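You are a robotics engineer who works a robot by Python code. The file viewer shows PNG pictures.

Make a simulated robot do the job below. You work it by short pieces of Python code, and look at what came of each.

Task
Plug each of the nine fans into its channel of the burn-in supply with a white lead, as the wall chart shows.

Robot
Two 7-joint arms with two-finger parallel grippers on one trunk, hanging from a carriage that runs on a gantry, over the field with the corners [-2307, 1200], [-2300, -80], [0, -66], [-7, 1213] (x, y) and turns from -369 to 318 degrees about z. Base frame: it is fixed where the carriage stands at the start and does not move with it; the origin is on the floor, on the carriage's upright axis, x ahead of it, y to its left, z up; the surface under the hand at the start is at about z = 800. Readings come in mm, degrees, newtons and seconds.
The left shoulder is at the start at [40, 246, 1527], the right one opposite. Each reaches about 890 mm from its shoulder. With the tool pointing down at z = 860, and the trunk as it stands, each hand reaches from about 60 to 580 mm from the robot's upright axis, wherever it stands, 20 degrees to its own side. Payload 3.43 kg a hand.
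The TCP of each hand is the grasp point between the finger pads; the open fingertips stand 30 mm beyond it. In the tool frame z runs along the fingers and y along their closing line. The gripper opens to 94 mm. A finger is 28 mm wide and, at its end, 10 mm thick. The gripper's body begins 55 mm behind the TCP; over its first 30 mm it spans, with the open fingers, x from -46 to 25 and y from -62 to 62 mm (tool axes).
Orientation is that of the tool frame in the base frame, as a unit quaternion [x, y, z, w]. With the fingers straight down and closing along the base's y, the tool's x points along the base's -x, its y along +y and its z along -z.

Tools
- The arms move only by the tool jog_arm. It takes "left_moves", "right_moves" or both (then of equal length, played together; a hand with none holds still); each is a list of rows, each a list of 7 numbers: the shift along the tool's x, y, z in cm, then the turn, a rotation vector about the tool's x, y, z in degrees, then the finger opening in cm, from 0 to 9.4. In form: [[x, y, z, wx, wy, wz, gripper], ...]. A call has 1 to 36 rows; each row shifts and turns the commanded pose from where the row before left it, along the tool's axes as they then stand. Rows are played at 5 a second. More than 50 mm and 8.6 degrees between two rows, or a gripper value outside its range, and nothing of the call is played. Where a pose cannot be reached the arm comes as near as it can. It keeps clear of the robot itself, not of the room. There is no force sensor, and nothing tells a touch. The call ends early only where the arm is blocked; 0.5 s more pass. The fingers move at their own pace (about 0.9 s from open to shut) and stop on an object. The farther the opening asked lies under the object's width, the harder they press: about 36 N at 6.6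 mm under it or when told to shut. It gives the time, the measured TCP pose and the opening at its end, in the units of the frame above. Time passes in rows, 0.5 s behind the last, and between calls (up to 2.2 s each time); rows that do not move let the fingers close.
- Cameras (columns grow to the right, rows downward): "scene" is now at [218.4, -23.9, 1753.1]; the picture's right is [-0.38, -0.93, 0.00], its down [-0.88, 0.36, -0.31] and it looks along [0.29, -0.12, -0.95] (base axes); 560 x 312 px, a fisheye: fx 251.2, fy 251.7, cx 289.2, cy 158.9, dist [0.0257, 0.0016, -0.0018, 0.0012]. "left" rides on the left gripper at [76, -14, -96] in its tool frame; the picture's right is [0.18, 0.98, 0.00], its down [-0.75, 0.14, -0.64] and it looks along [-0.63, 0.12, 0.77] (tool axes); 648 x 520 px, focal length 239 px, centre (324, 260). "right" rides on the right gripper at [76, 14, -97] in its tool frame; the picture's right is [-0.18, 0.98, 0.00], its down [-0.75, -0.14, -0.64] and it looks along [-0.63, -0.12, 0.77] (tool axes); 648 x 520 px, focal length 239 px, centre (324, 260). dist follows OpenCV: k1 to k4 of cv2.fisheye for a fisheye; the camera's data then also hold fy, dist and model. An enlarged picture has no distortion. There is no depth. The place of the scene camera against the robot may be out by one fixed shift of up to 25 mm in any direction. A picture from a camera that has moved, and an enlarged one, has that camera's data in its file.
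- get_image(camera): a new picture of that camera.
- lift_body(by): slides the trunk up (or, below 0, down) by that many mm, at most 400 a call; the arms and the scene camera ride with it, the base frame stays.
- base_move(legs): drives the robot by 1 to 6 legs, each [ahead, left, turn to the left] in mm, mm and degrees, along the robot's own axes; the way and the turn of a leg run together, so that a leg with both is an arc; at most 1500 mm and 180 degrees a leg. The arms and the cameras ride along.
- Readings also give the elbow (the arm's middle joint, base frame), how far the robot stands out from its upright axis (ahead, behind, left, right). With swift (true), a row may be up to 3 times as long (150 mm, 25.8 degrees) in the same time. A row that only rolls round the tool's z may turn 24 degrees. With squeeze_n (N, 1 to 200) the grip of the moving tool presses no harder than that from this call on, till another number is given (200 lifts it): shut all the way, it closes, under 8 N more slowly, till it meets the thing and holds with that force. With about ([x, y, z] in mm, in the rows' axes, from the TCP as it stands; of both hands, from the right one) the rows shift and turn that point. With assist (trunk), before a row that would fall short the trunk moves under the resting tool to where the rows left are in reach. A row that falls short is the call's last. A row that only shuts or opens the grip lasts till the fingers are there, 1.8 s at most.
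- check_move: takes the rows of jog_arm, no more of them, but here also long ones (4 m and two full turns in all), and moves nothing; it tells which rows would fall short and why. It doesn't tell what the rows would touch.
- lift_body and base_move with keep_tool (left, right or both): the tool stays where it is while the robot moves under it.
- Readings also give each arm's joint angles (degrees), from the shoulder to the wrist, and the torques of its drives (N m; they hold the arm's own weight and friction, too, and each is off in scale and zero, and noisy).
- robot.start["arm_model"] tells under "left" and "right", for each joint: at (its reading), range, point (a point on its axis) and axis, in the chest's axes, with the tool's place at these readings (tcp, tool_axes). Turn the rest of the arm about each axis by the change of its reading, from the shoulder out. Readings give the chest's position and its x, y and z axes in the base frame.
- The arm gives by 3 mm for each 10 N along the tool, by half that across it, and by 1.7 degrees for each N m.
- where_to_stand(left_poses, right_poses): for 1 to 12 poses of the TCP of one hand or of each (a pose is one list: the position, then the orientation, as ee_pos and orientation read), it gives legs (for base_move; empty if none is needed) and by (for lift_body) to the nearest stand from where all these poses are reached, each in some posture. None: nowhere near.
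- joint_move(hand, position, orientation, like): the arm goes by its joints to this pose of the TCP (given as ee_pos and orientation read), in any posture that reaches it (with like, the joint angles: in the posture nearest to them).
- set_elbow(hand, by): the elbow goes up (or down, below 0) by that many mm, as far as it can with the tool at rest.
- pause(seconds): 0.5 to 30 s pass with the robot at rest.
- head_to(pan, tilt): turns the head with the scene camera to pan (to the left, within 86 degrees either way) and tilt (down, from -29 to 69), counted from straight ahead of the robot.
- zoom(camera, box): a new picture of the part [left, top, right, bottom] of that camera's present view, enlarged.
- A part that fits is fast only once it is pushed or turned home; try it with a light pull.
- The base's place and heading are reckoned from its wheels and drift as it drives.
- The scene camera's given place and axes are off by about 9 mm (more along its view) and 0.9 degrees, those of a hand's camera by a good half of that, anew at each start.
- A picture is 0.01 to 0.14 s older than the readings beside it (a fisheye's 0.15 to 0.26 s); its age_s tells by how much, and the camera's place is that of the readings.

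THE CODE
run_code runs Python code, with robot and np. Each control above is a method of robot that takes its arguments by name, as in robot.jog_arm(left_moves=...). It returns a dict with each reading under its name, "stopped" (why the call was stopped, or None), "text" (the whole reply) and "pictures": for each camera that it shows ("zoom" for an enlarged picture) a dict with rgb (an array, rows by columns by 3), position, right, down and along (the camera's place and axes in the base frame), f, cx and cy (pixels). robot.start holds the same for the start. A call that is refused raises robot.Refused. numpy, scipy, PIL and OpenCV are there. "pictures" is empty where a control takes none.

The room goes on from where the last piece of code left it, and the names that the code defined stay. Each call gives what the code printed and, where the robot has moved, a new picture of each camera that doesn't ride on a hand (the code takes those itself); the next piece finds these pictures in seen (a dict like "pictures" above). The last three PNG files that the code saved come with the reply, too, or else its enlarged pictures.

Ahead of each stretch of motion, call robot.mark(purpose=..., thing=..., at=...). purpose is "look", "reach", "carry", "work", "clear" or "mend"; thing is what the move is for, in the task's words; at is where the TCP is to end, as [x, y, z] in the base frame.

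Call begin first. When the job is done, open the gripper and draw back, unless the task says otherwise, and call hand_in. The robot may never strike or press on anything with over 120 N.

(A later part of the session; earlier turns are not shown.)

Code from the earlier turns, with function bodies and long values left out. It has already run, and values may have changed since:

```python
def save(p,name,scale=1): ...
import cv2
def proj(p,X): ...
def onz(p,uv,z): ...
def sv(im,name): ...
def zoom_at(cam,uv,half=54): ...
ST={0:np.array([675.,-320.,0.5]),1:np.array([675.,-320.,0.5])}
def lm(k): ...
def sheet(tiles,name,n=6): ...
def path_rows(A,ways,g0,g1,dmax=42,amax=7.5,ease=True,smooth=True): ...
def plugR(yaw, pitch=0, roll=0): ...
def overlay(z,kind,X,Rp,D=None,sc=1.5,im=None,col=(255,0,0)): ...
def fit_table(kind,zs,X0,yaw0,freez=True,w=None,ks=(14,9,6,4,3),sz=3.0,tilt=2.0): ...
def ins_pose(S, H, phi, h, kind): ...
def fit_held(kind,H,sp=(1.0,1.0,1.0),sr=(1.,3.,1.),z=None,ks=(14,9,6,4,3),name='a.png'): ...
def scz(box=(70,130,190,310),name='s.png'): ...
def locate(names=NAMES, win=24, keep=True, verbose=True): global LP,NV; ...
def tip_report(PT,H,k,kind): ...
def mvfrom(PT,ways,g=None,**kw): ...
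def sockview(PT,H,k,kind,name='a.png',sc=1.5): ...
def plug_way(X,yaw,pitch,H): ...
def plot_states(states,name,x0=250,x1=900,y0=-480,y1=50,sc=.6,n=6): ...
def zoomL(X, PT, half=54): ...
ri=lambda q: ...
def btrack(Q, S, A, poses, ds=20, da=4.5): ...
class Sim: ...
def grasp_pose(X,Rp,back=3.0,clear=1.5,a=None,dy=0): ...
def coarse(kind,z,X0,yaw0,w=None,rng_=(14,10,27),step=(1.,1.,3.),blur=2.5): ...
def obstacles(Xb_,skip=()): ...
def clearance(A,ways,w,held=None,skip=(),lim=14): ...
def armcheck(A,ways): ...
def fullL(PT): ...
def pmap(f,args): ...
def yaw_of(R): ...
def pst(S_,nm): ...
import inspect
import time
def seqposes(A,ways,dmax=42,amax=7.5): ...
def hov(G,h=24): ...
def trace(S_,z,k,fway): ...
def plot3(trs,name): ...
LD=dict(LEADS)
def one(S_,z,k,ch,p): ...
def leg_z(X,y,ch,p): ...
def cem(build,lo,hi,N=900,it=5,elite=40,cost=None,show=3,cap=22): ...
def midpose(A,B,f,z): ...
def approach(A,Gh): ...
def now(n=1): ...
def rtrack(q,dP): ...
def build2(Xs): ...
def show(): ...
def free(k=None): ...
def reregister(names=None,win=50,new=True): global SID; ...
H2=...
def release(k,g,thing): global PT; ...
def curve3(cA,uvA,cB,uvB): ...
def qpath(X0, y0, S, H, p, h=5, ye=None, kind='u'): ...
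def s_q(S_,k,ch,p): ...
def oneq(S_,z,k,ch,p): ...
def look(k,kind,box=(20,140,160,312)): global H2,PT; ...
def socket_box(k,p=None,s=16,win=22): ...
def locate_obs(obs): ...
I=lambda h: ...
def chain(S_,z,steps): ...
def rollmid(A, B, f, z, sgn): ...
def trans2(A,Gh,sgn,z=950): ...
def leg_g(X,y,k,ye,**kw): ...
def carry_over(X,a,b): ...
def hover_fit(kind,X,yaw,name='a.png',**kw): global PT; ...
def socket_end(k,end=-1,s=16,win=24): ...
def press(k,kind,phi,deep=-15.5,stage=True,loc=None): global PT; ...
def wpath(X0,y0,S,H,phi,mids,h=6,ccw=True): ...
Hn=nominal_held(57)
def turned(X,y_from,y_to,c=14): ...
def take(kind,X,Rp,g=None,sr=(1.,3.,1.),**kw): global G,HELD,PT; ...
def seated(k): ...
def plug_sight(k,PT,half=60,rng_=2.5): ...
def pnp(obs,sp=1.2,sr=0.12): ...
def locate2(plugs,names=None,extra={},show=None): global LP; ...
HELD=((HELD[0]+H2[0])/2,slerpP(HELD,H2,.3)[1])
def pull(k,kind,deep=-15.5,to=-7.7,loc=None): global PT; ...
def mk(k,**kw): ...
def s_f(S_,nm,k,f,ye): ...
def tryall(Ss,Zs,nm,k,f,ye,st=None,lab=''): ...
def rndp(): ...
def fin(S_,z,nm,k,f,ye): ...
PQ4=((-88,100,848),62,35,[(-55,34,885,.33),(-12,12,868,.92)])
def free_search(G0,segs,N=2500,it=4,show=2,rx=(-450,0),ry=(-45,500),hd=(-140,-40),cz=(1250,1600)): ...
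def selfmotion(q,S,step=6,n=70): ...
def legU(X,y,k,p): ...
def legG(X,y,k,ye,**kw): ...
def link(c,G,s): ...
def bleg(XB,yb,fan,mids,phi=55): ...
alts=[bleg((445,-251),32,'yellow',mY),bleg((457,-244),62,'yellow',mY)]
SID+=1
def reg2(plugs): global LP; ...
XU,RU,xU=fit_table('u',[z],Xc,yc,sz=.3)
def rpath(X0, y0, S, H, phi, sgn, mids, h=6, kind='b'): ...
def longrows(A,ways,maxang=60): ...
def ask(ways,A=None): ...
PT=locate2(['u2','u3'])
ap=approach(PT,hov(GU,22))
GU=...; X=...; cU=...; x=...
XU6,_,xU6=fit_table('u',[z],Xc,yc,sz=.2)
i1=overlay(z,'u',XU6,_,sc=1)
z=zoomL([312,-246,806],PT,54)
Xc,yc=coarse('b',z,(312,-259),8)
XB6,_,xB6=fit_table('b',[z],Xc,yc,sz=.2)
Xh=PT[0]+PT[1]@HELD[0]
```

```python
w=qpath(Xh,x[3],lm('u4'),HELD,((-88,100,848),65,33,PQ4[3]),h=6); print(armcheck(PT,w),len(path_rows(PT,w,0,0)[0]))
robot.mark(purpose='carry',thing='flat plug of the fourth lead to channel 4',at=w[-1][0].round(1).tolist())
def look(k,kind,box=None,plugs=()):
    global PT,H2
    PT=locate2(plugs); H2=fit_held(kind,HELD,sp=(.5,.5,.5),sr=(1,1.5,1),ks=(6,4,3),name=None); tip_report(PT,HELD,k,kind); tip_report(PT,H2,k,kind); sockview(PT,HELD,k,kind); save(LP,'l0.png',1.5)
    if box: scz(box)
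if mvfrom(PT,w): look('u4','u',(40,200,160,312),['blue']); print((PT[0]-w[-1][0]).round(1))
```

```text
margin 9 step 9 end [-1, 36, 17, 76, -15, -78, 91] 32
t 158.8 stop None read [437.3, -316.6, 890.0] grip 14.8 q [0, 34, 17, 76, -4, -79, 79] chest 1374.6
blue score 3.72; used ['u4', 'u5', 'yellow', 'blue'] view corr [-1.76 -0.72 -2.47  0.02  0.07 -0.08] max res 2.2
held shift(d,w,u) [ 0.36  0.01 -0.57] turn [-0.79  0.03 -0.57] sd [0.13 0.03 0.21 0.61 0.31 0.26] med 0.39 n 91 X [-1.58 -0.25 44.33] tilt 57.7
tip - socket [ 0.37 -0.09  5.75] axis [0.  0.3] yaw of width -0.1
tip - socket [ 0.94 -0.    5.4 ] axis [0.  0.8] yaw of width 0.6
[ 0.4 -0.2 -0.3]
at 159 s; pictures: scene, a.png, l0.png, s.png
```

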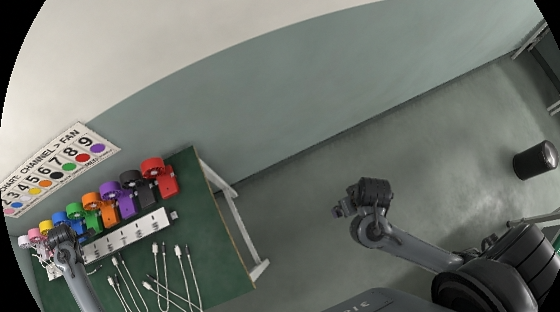

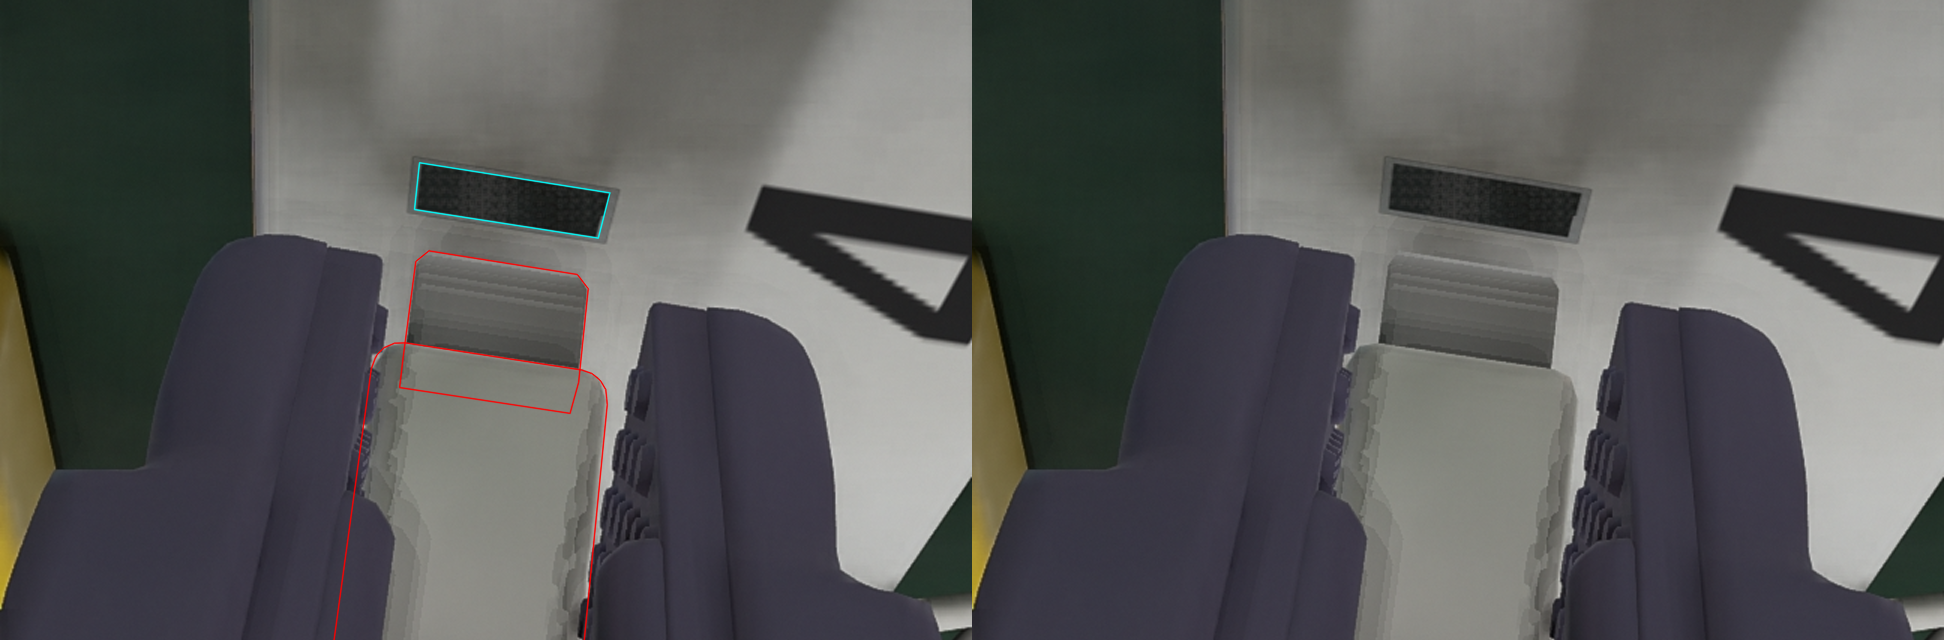

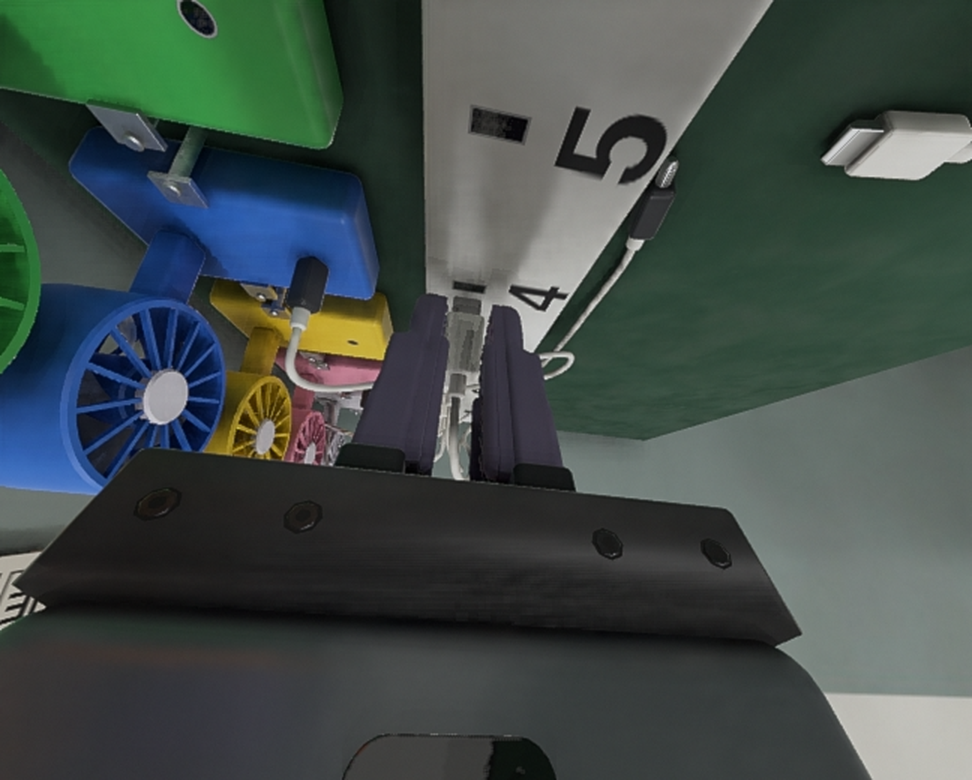

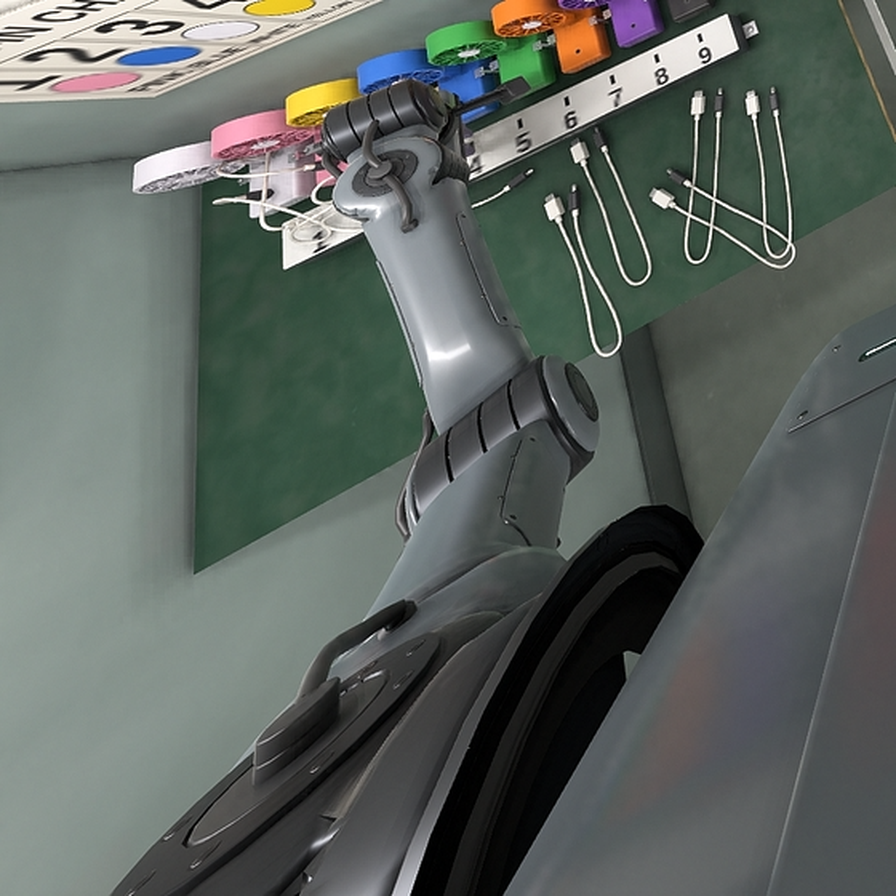

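```python
cF=fullL(PT); print(onz(cF,np.array([663,188])/1.5,806),onz(cF,np.array([640,235])/1.5,806))
z=zoomL([425,-243,806],PT,54); Xc,yc=coarse('b',z,onz(cF,np.array([663,188])/1.5,806),-82); XB,RB,xB=fit_table('b',[z],Xc,yc,sz=2,tilt=9); sv(overlay(z,'b',XB,RB),'a.png')
for yg in (-80,-65,-55):
    Xg=turned(XB,xB[3],yg); Xg[2]=806; G_=grasp_pose(Xg,plugR(yg),a=57); print(yg,clearance(hov(G_),[G_],20))
    c_=wpath(Xg,yg,lm('yellow'),Hn,60,[((470,-245,885),.3,40),((548,-290,908),.7,80),((564,-360,878),.97,90)],ccw=False)+[ins_pose(lm('yellow'),Hn,60,-12,'b')]
    r=free_search(hov(G_,60),[('p',[G_]),('p',c_)],N=2000,it=4,show=2,rx=(-250,0),hd=(-140,-20))
```

```text
[ 424.73 -250.39  806.  ] [ 449.29 -245.27  806.  ]
b plug [ 423.32 -251.47  804.86  -77.74    0.74   -3.56] table 798.79 med 0.36 n 174
-80 {('finger', 'strip'): (-1.0, 0.67), ('body', 'strip'): (-2.1, 0.67), ('finger', 'bench'): (1.5, 0.67)}
   [7, 7] [-111, 107, -95, 1277] [60, 79, -105, 52, -66, 77, 162] [[55, 88, -91, 83, -25, -13, 118]]
   [8, 6] [-109, 78, -93, 1293] [50, 80, -95, 54, -64, 75, 162] [[42, 88, -82, 85, -21, -15, 118]]
-65 {('finger', 'strip'): (-2.2, 0.33), ('body', 'strip'): (-0.4, 0.67), ('finger', 'bench'): (1.5, 0.67)}
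   [9, 7] [-85, 164, -107, 1271] [135, 88, 133, 64, 74, 51, -85] [[96, 37, 130, 82, 38, -22, -163]]
   [7, 7] [-76, 163, -106, 1273] [136, 86, 133, 68, 70, 50, -89] [[97, 35, 131, 84, 36, -22, -163]]
-55 {('finger', 'strip'): (-2.1, 0.33), ('finger', 'bench'): (1.5, 0.67)}
   [11, 11] [0, 393, -124, 1262] [140, 90, 131, 56, 69, 34, -68] [[84, 47, 131, 52, 33, -4, -134]]
   [11, 11] [-11, 202, -78, 1401] [42, -4, 87, 56, -19, -104, 67] [[38, 24, -24, 36, -19, -35, 49]]
at 159 s; pictures: a.png
```

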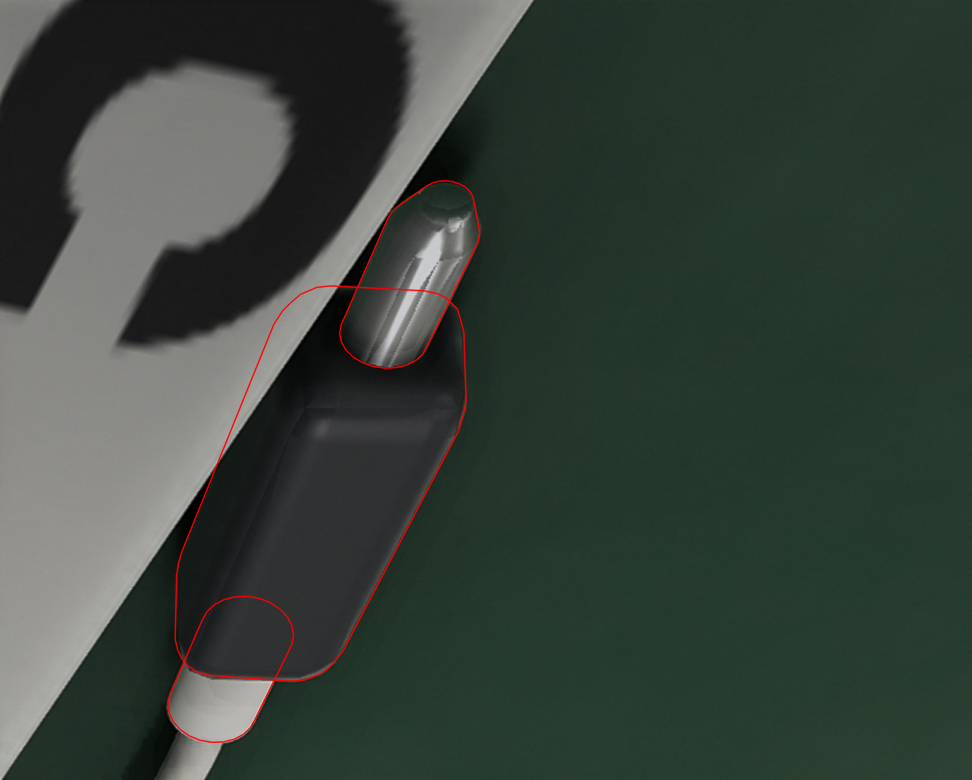

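```python
LD[4]=((473.2+1.5,-250.6+1.4),3.4,(443,-248.5),-3); PX4=((-88,100,848),65,33,PQ4[3]); t0=time.time()
def run4(par):
    S_=Sim([4],leads=LD,**par); S_.take('u4'); X0,R0=S_.plug('u4'); S_.move(qpath(X0,yaw_of(R0),lm('u4'),S_.H,PX4,h=6),settle=.4); return S_,pst(S_,'b4')
grid=[dict(EI=e*1e-4,mu=mu,mp=mp,rho=rho) for e in (.6,1.0,1.5) for mu in (.5,1.0) for mp,rho in ((.006,.018),(.012,.018),(.012,.035),(.02,.018))]
G4=pmap(run4,[(p,) for p in grid])
for p,(S_,s) in zip(grid,G4): print(p,s,ri(S_.state(4)[0][12]))
print(time.time()-t0)
```

```text
{'EI': 6e-05, 'mu': 0.5, 'mp': 0.006, 'rho': 0.018} b4 [472, -227, 806] y113 p0 r90 [293, -272, 876]
{'EI': 6e-05, 'mu': 0.5, 'mp': 0.012, 'rho': 0.018} b4 [456, -245, 806] y32 p0 r0 [313, -267, 837]
{'EI': 6e-05, 'mu': 0.5, 'mp': 0.012, 'rho': 0.035} b4 [444, -249, 806] y0 p0 r0 [331, -235, 813]
{'EI': 6e-05, 'mu': 0.5, 'mp': 0.02, 'rho': 0.018} b4 [444, -249, 806] y0 p0 r0 [333, -262, 813]
{'EI': 6e-05, 'mu': 1.0, 'mp': 0.006, 'rho': 0.018} b4 [461, -240, 806] y41 p0 r0 [308, -270, 845]
{'EI': 6e-05, 'mu': 1.0, 'mp': 0.012, 'rho': 0.018} b4 [444, -249, 806] y0 p0 r0 [334, -263, 813]
{'EI': 6e-05, 'mu': 1.0, 'mp': 0.012, 'rho': 0.035} b4 [442, -249, 806] y-5 p0 r0 [342, -215, 812]
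{'EI': 6e-05, 'mu': 1.0, 'mp': 0.02, 'rho': 0.018} b4 [444, -249, 806] y0 p0 r0 [334, -262, 813]
{'EI': 0.0001, 'mu': 0.5, 'mp': 0.006, 'rho': 0.018} b4 [466, -229, 806] y99 p0 r90 [294, -295, 893]
{'EI': 0.0001, 'mu': 0.5, 'mp': 0.012, 'rho': 0.018} b4 [465, -228, 806] y80 p0 r0 [303, -309, 881]
{'EI': 0.0001, 'mu': 0.5, 'mp': 0.012, 'rho': 0.035} b4 [467, -247, 806] y72 p0 r90 [297, -285, 862]
{'EI': 0.0001, 'mu': 0.5, 'mp': 0.02, 'rho': 0.018} b4 [460, -241, 806] y51 p0 r0 [304, -287, 872]
{'EI': 0.0001, 'mu': 1.0, 'mp': 0.006, 'rho': 0.018} b4 [465, -231, 806] y91 p0 r90 [296, -300, 890]
{'EI': 0.0001, 'mu': 1.0, 'mp': 0.012, 'rho': 0.018} b4 [460, -240, 806] y45 p0 r0 [305, -281, 868]
{'EI': 0.0001, 'mu': 1.0, 'mp': 0.012, 'rho': 0.035} b4 [456, -244, 806] y29 p0 r0 [320, -267, 822]
{'EI': 0.0001, 'mu': 1.0, 'mp': 0.02, 'rho': 0.018} b4 [444, -249, 806] y1 p0 r0 [318, -234, 863]
{'EI': 0.00015000000000000001, 'mu': 0.5, 'mp': 0.006, 'rho': 0.018} b4 [465, -232, 806] y102 p0 r90 [294, -291, 906]
{'EI': 0.00015000000000000001, 'mu': 0.5, 'mp': 0.012, 'rho': 0.018} b4 [460, -242, 806] y81 p0 r90 [294, -277, 911]
{'EI': 0.00015000000000000001, 'mu': 0.5, 'mp': 0.012, 'rho': 0.035} b4 [467, -221, 806] y117 p0 r90 [293, -272, 883]
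{'EI': 0.00015000000000000001, 'mu': 0.5, 'mp': 0.02, 'rho': 0.018} b4 [460, -238, 806] y62 p0 r0 [299, -278, 901]
{'EI': 0.00015000000000000001, 'mu': 1.0, 'mp': 0.006, 'rho': 0.018} b4 [463, -235, 806] y90 p0 r90 [294, -283, 908]
{'EI': 0.00015000000000000001, 'mu': 1.0, 'mp': 0.012, 'rho': 0.018} b4 [455, -248, 806] y62 p0 r89 [297, -259, 912]
{'EI': 0.00015000000000000001, 'mu': 1.0, 'mp': 0.012, 'rho': 0.035} b4 [465, -219, 806] y115 p0 r90 [292, -276, 884]
{'EI': 0.00015000000000000001, 'mu': 1.0, 'mp': 0.02, 'rho': 0.018} b4 [452, -246, 806] y29 p0 r0 [311, -232, 906]
63.435569763183594
at 159 s; pictures: none, as the robot has not moved
```

```python
src=inspect.getsource(Sim.__init__).replace('def _init(s,ks,','def _init2(s,ks,tw=None,fl=0,')
src=src.replace("""jt='<joint type="ball" stiffness="%g" damping="%g" armature="2e-7"/>'%(kk,dmp)""","""jt=('<joint type="ball" stiffness="%g" damping="%g" armature="2e-7" frictionloss="%g"/>'%(kk,dmp,fl) if tw is None else ''.join('<joint type="hinge" axis="%s" stiffness="%g" damping="%g" armature="2e-7" frictionloss="%g"/>'%(a_,kk*r_,dmp*min(r_,1.5),fl) for a_,r_ in (('0 1 0',1),('0 0 1',1),('1 0 0',tw))))""")
exec(src); Sim.__init__=_init2; t0=time.time()
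grid=[dict(EI=e*1e-4,mu=.8,mp=.01,tw=tw,fl=fl,n=n) for e in (1.0,2.0) for tw,fl,n in ((.05,0,22),(.25,0,22),(4,0,22),(None,5e-4,22),(None,0,12))]
G4=pmap(run4,[(p,) for p in grid])
for p,(S_,s) in zip(grid,G4): print(p,s,ri(S_.state(4)[0][p['n']//2+1]))
print(time.time()-t0)
z=zoomL([520,-250,830],PT,110); save(z,'a.png',1.5)
```

```text
{'EI': 0.0001, 'mu': 0.8, 'mp': 0.01, 'tw': 0.05, 'fl': 0, 'n': 22} b4 [469, -240, 806] y47 p0 r0 [310, -261, 859]
{'EI': 0.0001, 'mu': 0.8, 'mp': 0.01, 'tw': 0.25, 'fl': 0, 'n': 22} b4 [463, -241, 806] y45 p0 r0 [304, -271, 869]
{'EI': 0.0001, 'mu': 0.8, 'mp': 0.01, 'tw': 4, 'fl': 0, 'n': 22} b4 [456, -246, 806] y64 p0 r90 [299, -296, 879]
{'EI': 0.0001, 'mu': 0.8, 'mp': 0.01, 'tw': None, 'fl': 0.0005, 'n': 22} b4 [464, -233, 806] y68 p0 r0 [304, -304, 874]
{'EI': 0.0001, 'mu': 0.8, 'mp': 0.01, 'tw': None, 'fl': 0, 'n': 12} b4 [463, -240, 806] y79 p0 r90 [293, -296, 877]
{'EI': 0.0002, 'mu': 0.8, 'mp': 0.01, 'tw': 0.05, 'fl': 0, 'n': 22} b4 [469, -232, 806] y83 p0 r0 [303, -254, 911]
{'EI': 0.0002, 'mu': 0.8, 'mp': 0.01, 'tw': 0.25, 'fl': 0, 'n': 22} b4 [463, -230, 806] y85 p0 r0 [312, -228, 930]
{'EI': 0.0002, 'mu': 0.8, 'mp': 0.01, 'tw': 4, 'fl': 0, 'n': 22} b4 [454, -260, 801] y9 p82 r89 [452, -186, 1012]
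{'EI': 0.0002, 'mu': 0.8, 'mp': 0.01, 'tw': None, 'fl': 0.0005, 'n': 22} b4 [455, -248, 806] y67 p16 r90 [331, -208, 960]
{'EI': 0.0002, 'mu': 0.8, 'mp': 0.01, 'tw': None, 'fl': 0, 'n': 12} b4 [459, -242, 806] y87 p6 r90 [295, -259, 924]
21.01016664505005
at 159 s; pictures: a.png
```

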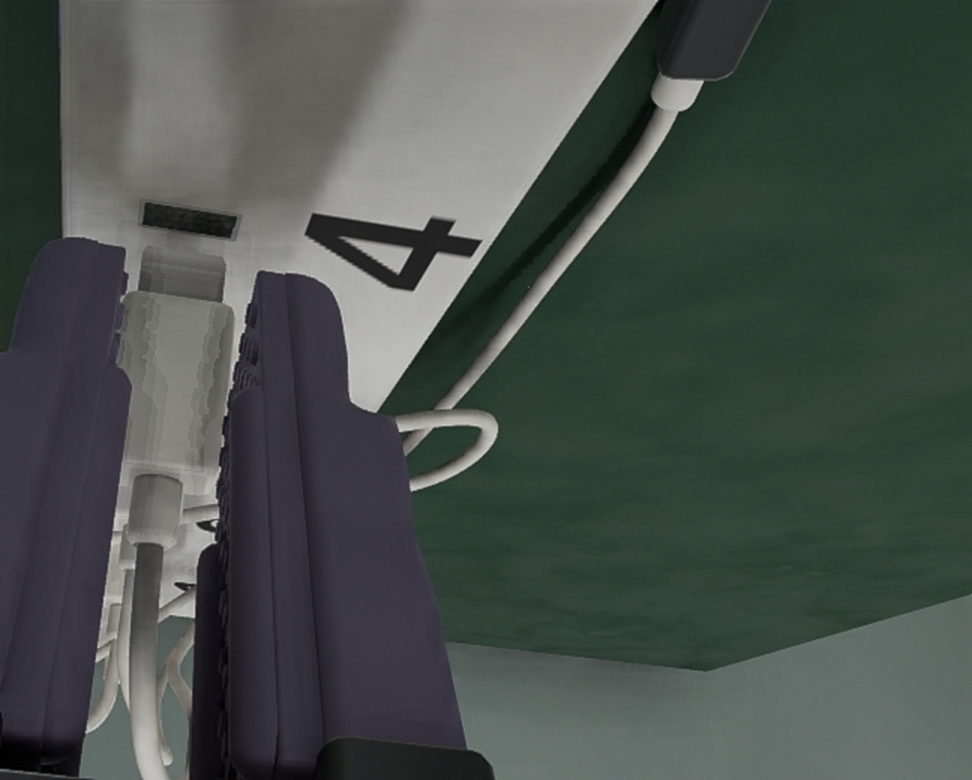

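```python
PW=[dict(EI=1.2e-4,mu=.8,mp=.011),dict(EI=1.5e-4,mu=.85,mp=.012,tw=.3),dict(EI=.95e-4,mu=.9,mp=.01,tw=3),dict(EI=1.2e-4,mu=.6,mp=.008,rho=.025,fl=2e-4)]
def start4(par,ks=[4]):
    S_=Sim(ks,leads=LD,**par); S_.take('u4'); X0,R0=S_.plug('u4'); S_.move(qpath(X0,yaw_of(R0),lm('u4'),S_.H,((35,70,858),0,30,[(25,40,872,.55),(5,12,866,.93)]),h=6),settle=.4); return S_
SW=pmap(start4,[(p,) for p in PW]); ZW=[s.snap() for s in SW]; print([pst(s,'b4') for s in SW])
def sweep(S_,z,pts):
    S_.restore(z); S_.move([plug_way(p[:3],p[3],p[4],S_.H) for p in pts]+[ins_pose(lm('u4'),S_.H,0,6,'u')],settle=.5,dmax=40); X,R=S_.plug('b4'); return ri(X)[:2]+[int(yaw_of(R)),int(np.degrees(np.arcsin(-R[2,0])))],S_.states()
cands={'Z1':[(470,-230,930,-90,90),(470,-150,1120,-90,90),(400,-160,1060,-90,90),(260,-215,920,-90,90),(330,-295,885,-90,90),(440,-314,866,-90,90)],
 'Z2':[(470,-230,930,-90,90),(480,-130,1120,-90,90),(380,-130,1050,-90,90),(200,-170,930,-90,90),(280,-300,885,-90,90),(440,-314,866,-90,90)],
 'W1':[(450,-230,900,-90,90),(330,-110,920,-90,90),(150,-120,920,-90,90),(200,-280,890,-90,90),(340,-312,880,-90,90),(440,-316,866,-90,90)],
 'W2':[(460,-230,900,-70,85),(420,-60,930,-20,70),(270,20,930,20,60),(230,-160,900,20,70),(320,-295,885,-70,90),(440,-316,866,-90,90)]}
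t0=time.time(); st={}
for lab,pts in cands.items():
    r=pmap(sweep,[(SW[j],ZW[j],pts) for j in range(4)]); print(lab,[a for a,b in r])
    for j in range(4): st[lab+' %d'%j]=r[j][1]
print(time.time()-t0); plot_states(st,'a.png',x0=150,x1=750,n=4,y1=0)
```

```text
['b4 [415, -236, 806] y-79 p0 r0', 'b4 [424, -243, 806] y-86 p0 r0', 'b4 [412, -230, 807] y-64 p0 r83', 'b4 [410, -225, 806] y-98 p0 r0']
Z1 [[416, -208, 132, 23], [405, -223, 126, 28], [398, -219, -103, 16], [417, -186, 143, 17]]
Z2 [[433, -232, 94, 0], [404, -221, 107, 16], [393, -214, 105, 0], [446, -186, 116, 0]]
W1 [[409, -236, 68, 0], [424, -236, 82, 0], [412, -231, 69, 0], [413, -205, 99, 0]]
W2 [[414, -192, 108, 0], [420, -213, 100, 0], [441, -208, 75, 0], [385, -92, 172, 0]]
31.67628502845764
at 159 s; pictures: a.png
```

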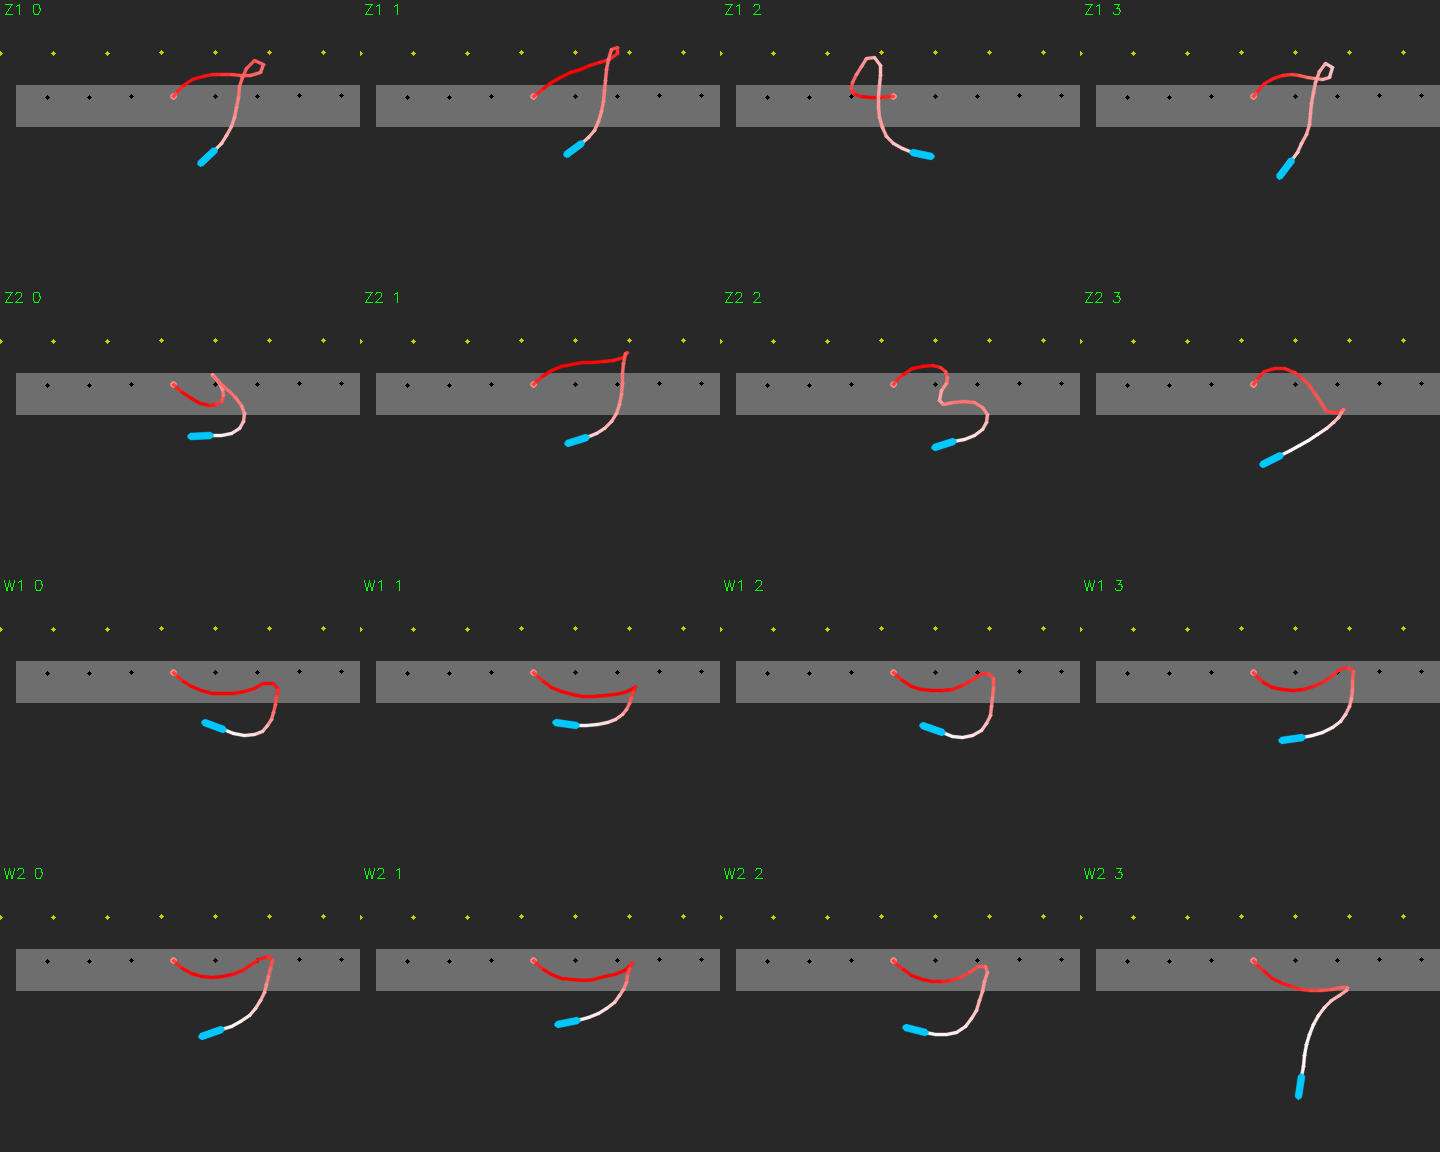

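```python
cF=fullL(PT); print('strip edge',[onz(cF,np.array(uv)/1.5,840).round(1) for uv in ((770,2),(640,182))])
cands={}
for i,(xm,ym,zz,x2) in enumerate(((340,-130,930,230),(380,-70,930,240),(440,-40,940,250),(380,-90,990,240),(500,-30,960,260),(400,-140,1000,260))):
    cands['V%d'%i]=[(465+(xm-340)*.25,-225,(zz+880)/2,-90,90),(xm,ym,zz,-90,90),(x2,-140,zz,-90,90),(290,-290,900,-90,90),(430,-315,870,-90,90)]
t0=time.time(); st={}
for lab,pts in cands.items():
    r=pmap(sweep,[(SW[j],ZW[j],pts) for j in range(4)]); w=[plug_way(p[:3],p[3],p[4],HELD) for p in pts]+[ins_pose(lm('u4'),HELD,0,6,'u')]; print(lab,[a for a,b in r],armcheck(PT,w))
    for j in range(4): st[lab+' %d'%j]=r[j][1]
print(time.time()-t0); plot_states(st,'a.png',x0=150,x1=750,n=4,y1=-80)
```

```text
strip edge [array([ 359.3, -276.3,  840. ]), array([ 397.5, -278.1,  840. ])]
V0 [[410, -238, 73, 0], [426, -236, 84, 0], [412, -232, 53, 0], [415, -209, 97, 0]] margin 9 step 4 end [-1, 35, 17, 76, -13, -78, 89]
V1 [[411, -237, 73, 0], [426, -235, 84, 0], [413, -234, 53, 0], [417, -209, 98, 0]] margin 8 step 4 end [-1, 36, 17, 76, -15, -78, 91]
V2 [[410, -237, 74, 0], [426, -233, 84, 0], [412, -229, 53, 0], [414, -207, 98, 0]] margin 7 step 4 end [-1, 37, 17, 75, -19, -78, 95]
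V3 [[406, -228, 78, 0], [426, -233, 85, 0], [411, -223, 57, 0], [406, -200, 101, 0]] margin 1 step 4 end [-1, 38, 16, 75, -25, -77, 101]
V4 [[410, -216, 93, 0], [426, -233, 85, 0], [412, -222, 57, 0], [412, -203, 100, 0]] margin 5 step 4 end [0, 39, 16, 75, -26, -77, 103]
V5 [[407, -231, 74, 0], [426, -233, 85, 0], [413, -221, 59, 0], [407, -199, 102, 0]] margin 2 step 4 end [-1, 37, 16, 75, -22, -78, 98]
37.74457049369812
at 159 s; pictures: a.png
```

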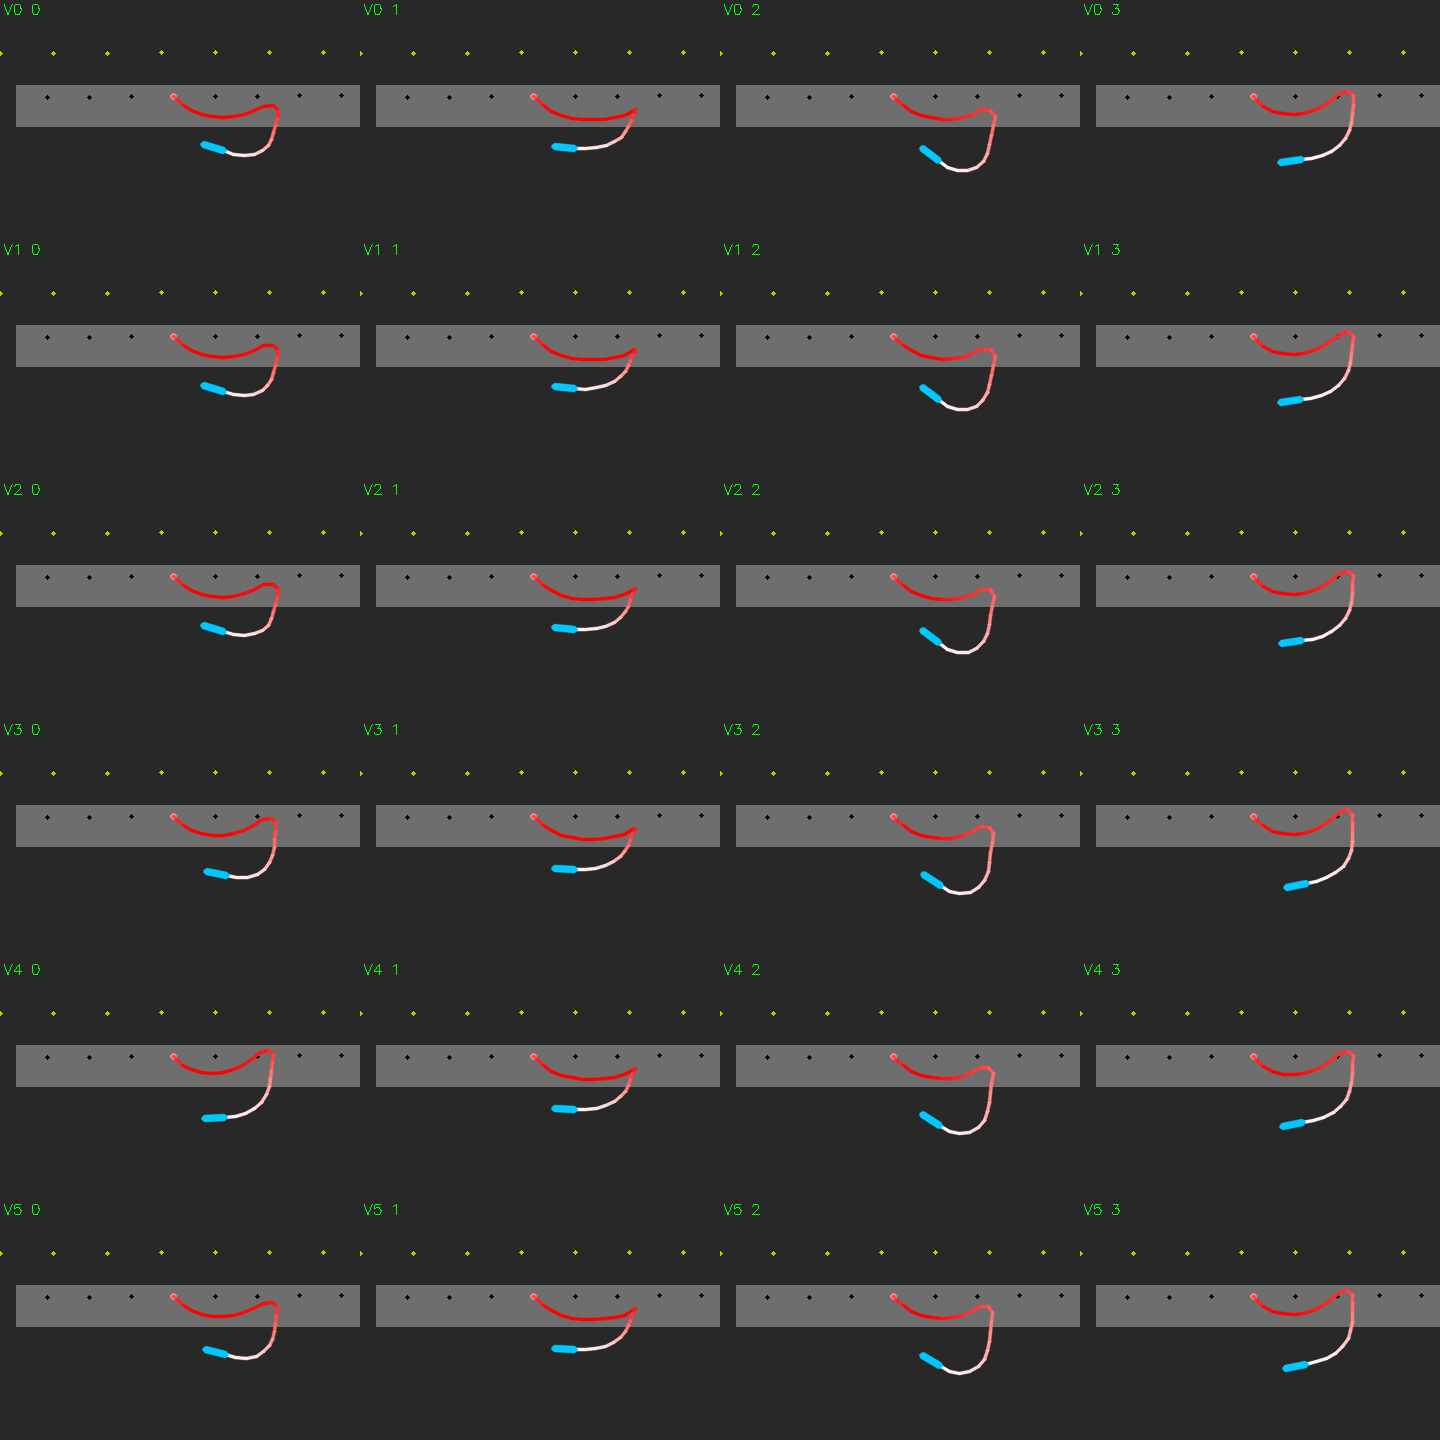

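```python
exec(inspect.getsource(obstacles).replace("(52,49,840)","(52,43.5,840)"))
src=src.replace('size=".332 .035 .02" pos=".392 -.304 .82"','size=".332 .0315 .02" pos=".392 -.307 .82"').replace('pos=".392 -.2712 .816"','pos=".392 -.2777 .816"'); exec(src); Sim.__init__=_init2
LD[6]=((347.3,-257.4),7,(313.8,-261.5),7.6); t0=time.time()
SW=pmap(start4,[(p,[4,5,6]) for p in PW]); ZW=[s.snap() for s in SW]; print([pst(s,'b4') for s in SW]); st={}
for lab,pts in {'V0':cands['V0'],'S':[(460,-230,900,-90,90),(360,-150,935,-90,90),(265,-165,935,-90,90),(310,-290,900,-90,90),(430,-315,870,-90,90)]}.items():
    r=pmap(sweep,[(SW[j],ZW[j],pts) for j in range(4)]); print(lab,[a for a,b in r],[[pst(s,n) for n in ('u5','u6')] for s in SW])
    for j in range(4): st[lab+' %d'%j]=r[j][1]
print(time.time()-t0); plot_states(st,'a.png',x0=150,x1=750,n=4,y1=30)
```

```text
['b4 [415, -236, 806] y-79 p0 r0', 'b4 [424, -243, 806] y-88 p0 r0', 'b4 [411, -228, 807] y-67 p0 r84', 'b4 [410, -224, 806] y-100 p0 r0']
V0 [[418, -230, 15, 0], [426, -236, 79, 0], [411, -233, 8, 0], [419, -219, 22, 0]] [['u5 [395, -203, 805] y8 p0 r0', 'u6 [347, -257, 805] y6 p0 r0'], ['u5 [395, -203, 805] y7 p0 r0', 'u6 [347, -257, 805] y6 p0 r0'], ['u5 [394, -203, 805] y7 p0 r0', 'u6 [347, -257, 805] y6 p0 r0'], ['u5 [395, -203, 805] y8 p0 r0', 'u6 [347, -257, 805] y7 p0 r0']]
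S [[418, -230, 14, 0], [427, -239, 20, 16], [410, -233, 7, 0], [418, -218, 21, 0]] [['u5 [395, -203, 805] y8 p0 r0', 'u6 [347, -257, 805] y6 p0 r0'], ['u5 [395, -203, 805] y8 p0 r0', 'u6 [347, -257, 805] y6 p0 r0'], ['u5 [394, -203, 805] y6 p0 r0', 'u6 [347, -257, 805] y6 p0 r0'], ['u5 [394, -203, 805] y8 p0 r0', 'u6 [347, -257, 805] y7 p0 r0']]
46.41096377372742
at 159 s; pictures: a.png
```

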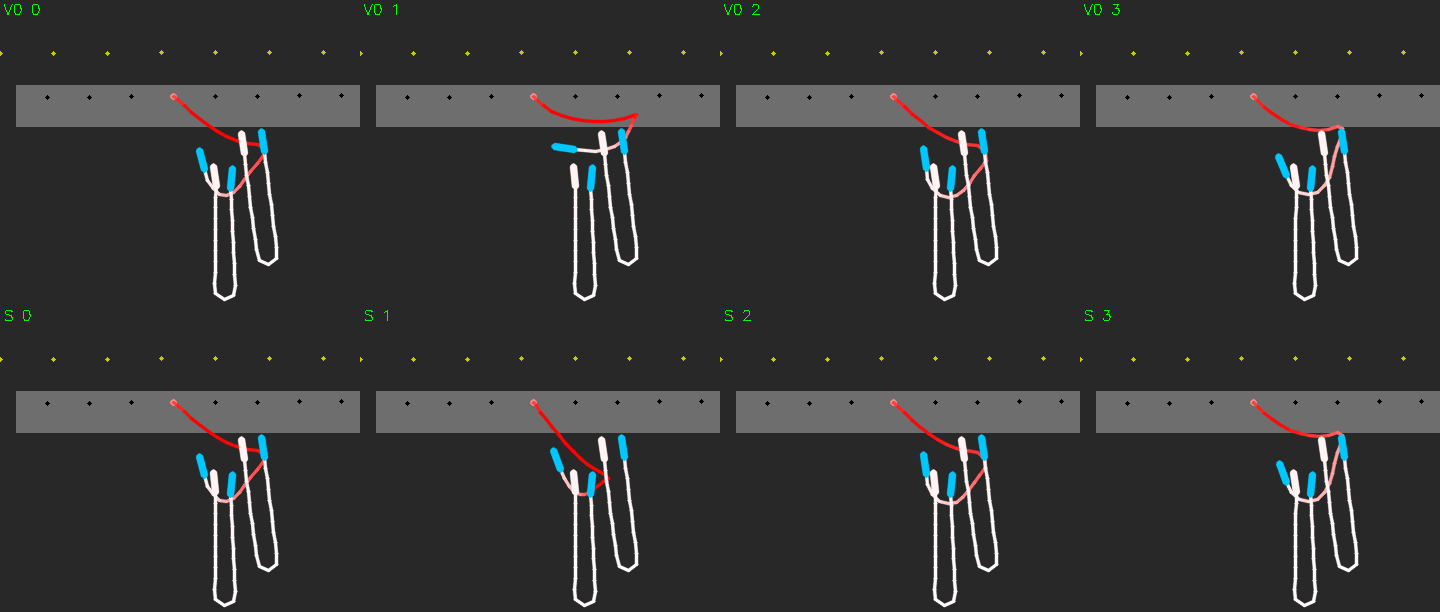

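```python
pts=cands['V0']; w=[plug_way(p[:3],p[3]+ST[SID][2],p[4],HELD) for p in pts]+[ins_pose(lm('u4'),HELD,0,6,'u')]
robot.mark(purpose='mend',thing='swing the fourth lead over so that its round plug can be taken',at=w[2][0].round(1).tolist())
print(clearance(PT,w,15,HELD))
if mvfrom(PT,w[:3]):
    PT=locate(free(),keep=False); save(LP,'l0.png',1.6); scz((50,200,170,312))
```

```text
{('plug', 'strip'): (5.9, 0.99)}
t 161.5 stop None read [204.2, -138.8, 967.4] grip 14.8 q [-39, 30, 11, 134, -7, -104, 109] chest 1374.8
seen ['u4', 'u5', 'u6', 'u7', 'yellow', 'green', 'orange'] view corr [-0.59 -1.04 -1.68  0.01 -0.02  0.04] max res 0.4
at 162 s; pictures: scene, l0.png, s.png
```

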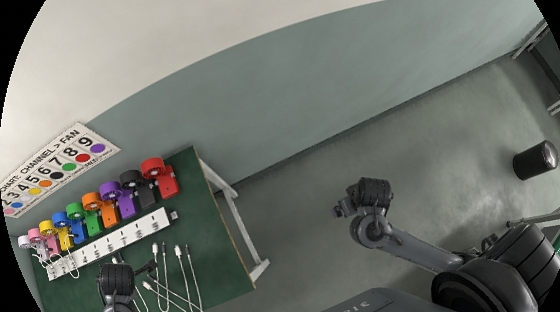

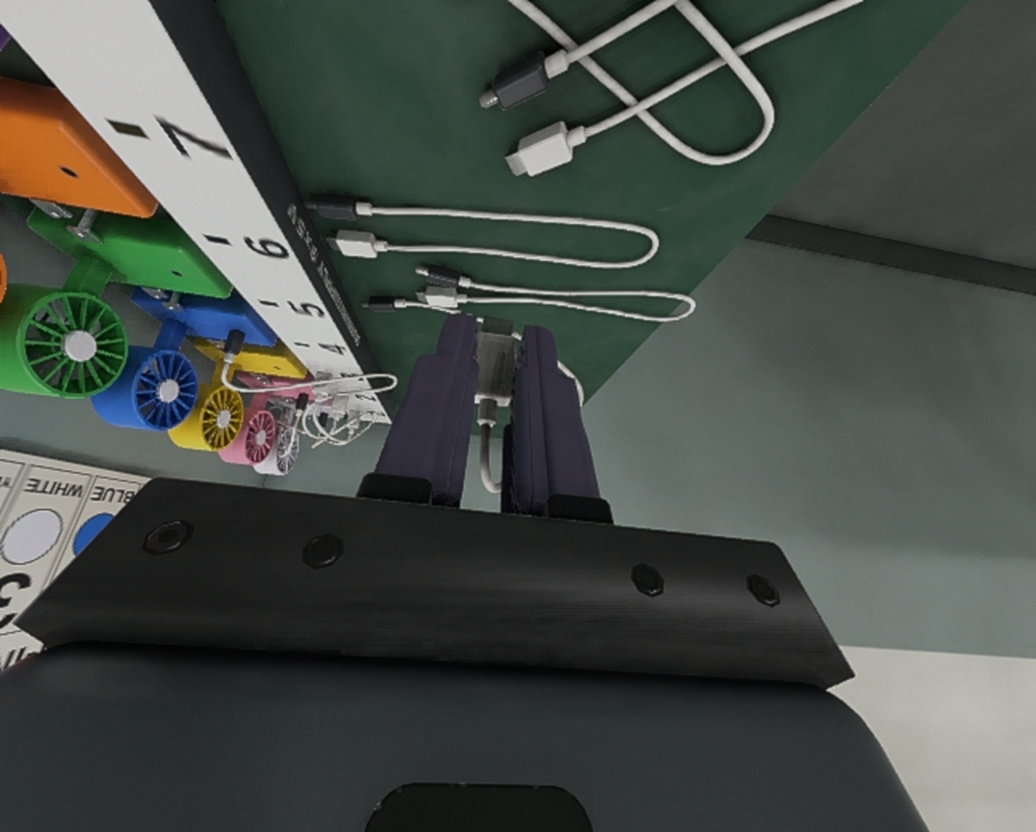

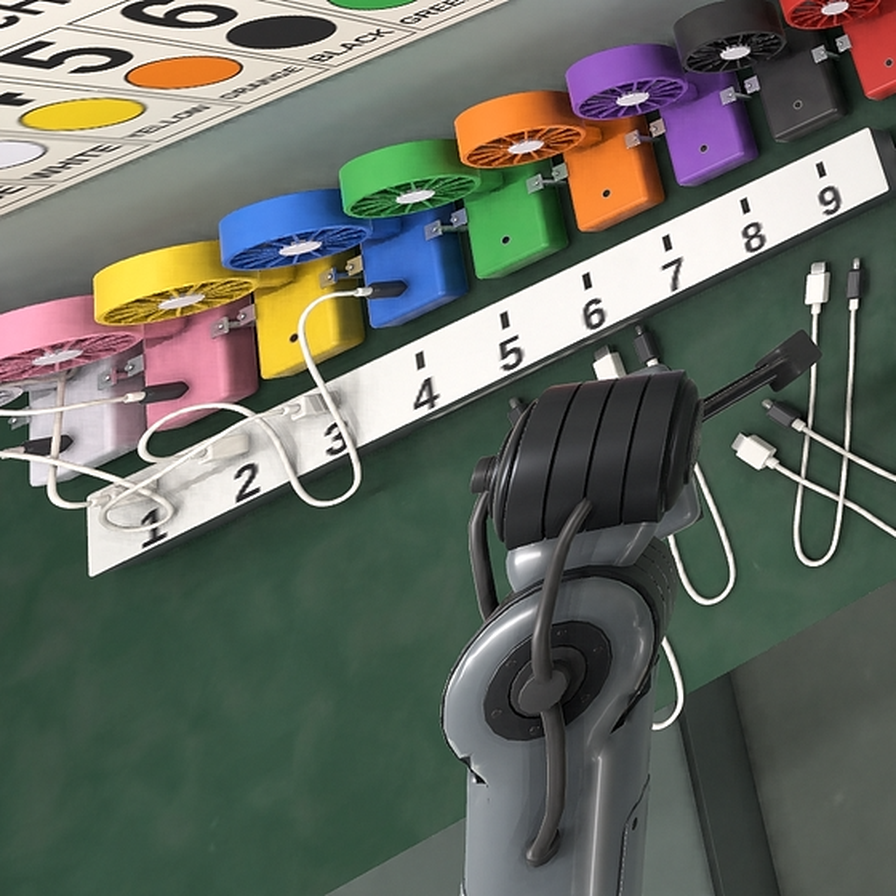

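```python
cF=fullL(PT); MEAS={}
tl=[]
for nm,uv,y0 in (('b4',(370,303),12),('u5',(427,298),8),('b5',(423,271),-6),('u7',(522,160),42),('b7',(496,95),40)):
    X0=onz(cF,np.array(uv)/1.6,806); z=zoomL(X0-plugR(y0)[:,0]*10,PT,54); Xc,yc=coarse(nm[0],z,X0,y0); X_,R_,x_=fit_table(nm[0],[z],Xc,yc,sz=.2); MEAS[nm]=(X_,x_[3],ST[SID].copy()); tl.append(overlay(z,nm[0],X_,R_,sc=.6))
sheet(tl,'b.png',3)
z=zoom_at('left',np.array([660,70])/1.6,85); save(z,'c.png',1.5)
im=cv2.resize(LP['rgb'],None,fx=1.6,fy=1.6,interpolation=cv2.INTER_CUBIC)
def part(S_,z_,pts): S_.restore(z_); S_.move([plug_way(p[:3],p[3],p[4],S_.H) for p in pts],settle=.5,dmax=40); return S_.snap(),S_.state(4)[0]
rr=pmap(part,[(SW[j],ZW[j],pts[:3]) for j in range(4)])
for (sn,p_),c in zip(rr,((255,0,0),(0,255,255),(255,255,0),(255,0,255))):
    cv2.polylines(im,[(proj(cF,p_)*1.6).astype(np.int32)],False,c,1,cv2.LINE_AA); print(ri(p_[12]),ri(p_[-1]))
sv(im[150:560,250:750].repeat(2,0).repeat(2,1),'a.png'); ZW2=[r[0] for r in rr]
```

```text
b plug [ 422.27 -252.66  806.03   16.29   -0.23   -0.22] table 799.95 med 0.48 n 69
u plug [ 395.12 -198.14  805.54    9.01    0.23    0.13] table 800.02 med 0.06 n 86
b plug [ 362.01 -195.66  806.13   -6.93    0.19    0.21] table 800.06 med 0.5 n 86
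u plug [ 251.01 -135.88  805.36   36.73    1.3    -0.06] table 799.84 med 0.05 n 155
b plug [ 221.97 -153.61  805.8    35.38   -0.08    3.27] table 799.72 med 0.49 n 151
[315, -49, 868] [419, -229, 806]
[338, -59, 890] [427, -237, 806]
[289, -54, 841] [411, -232, 806]
[289, -47, 852] [417, -218, 806]
at 162 s; pictures: b.png, c.png, a.png
```

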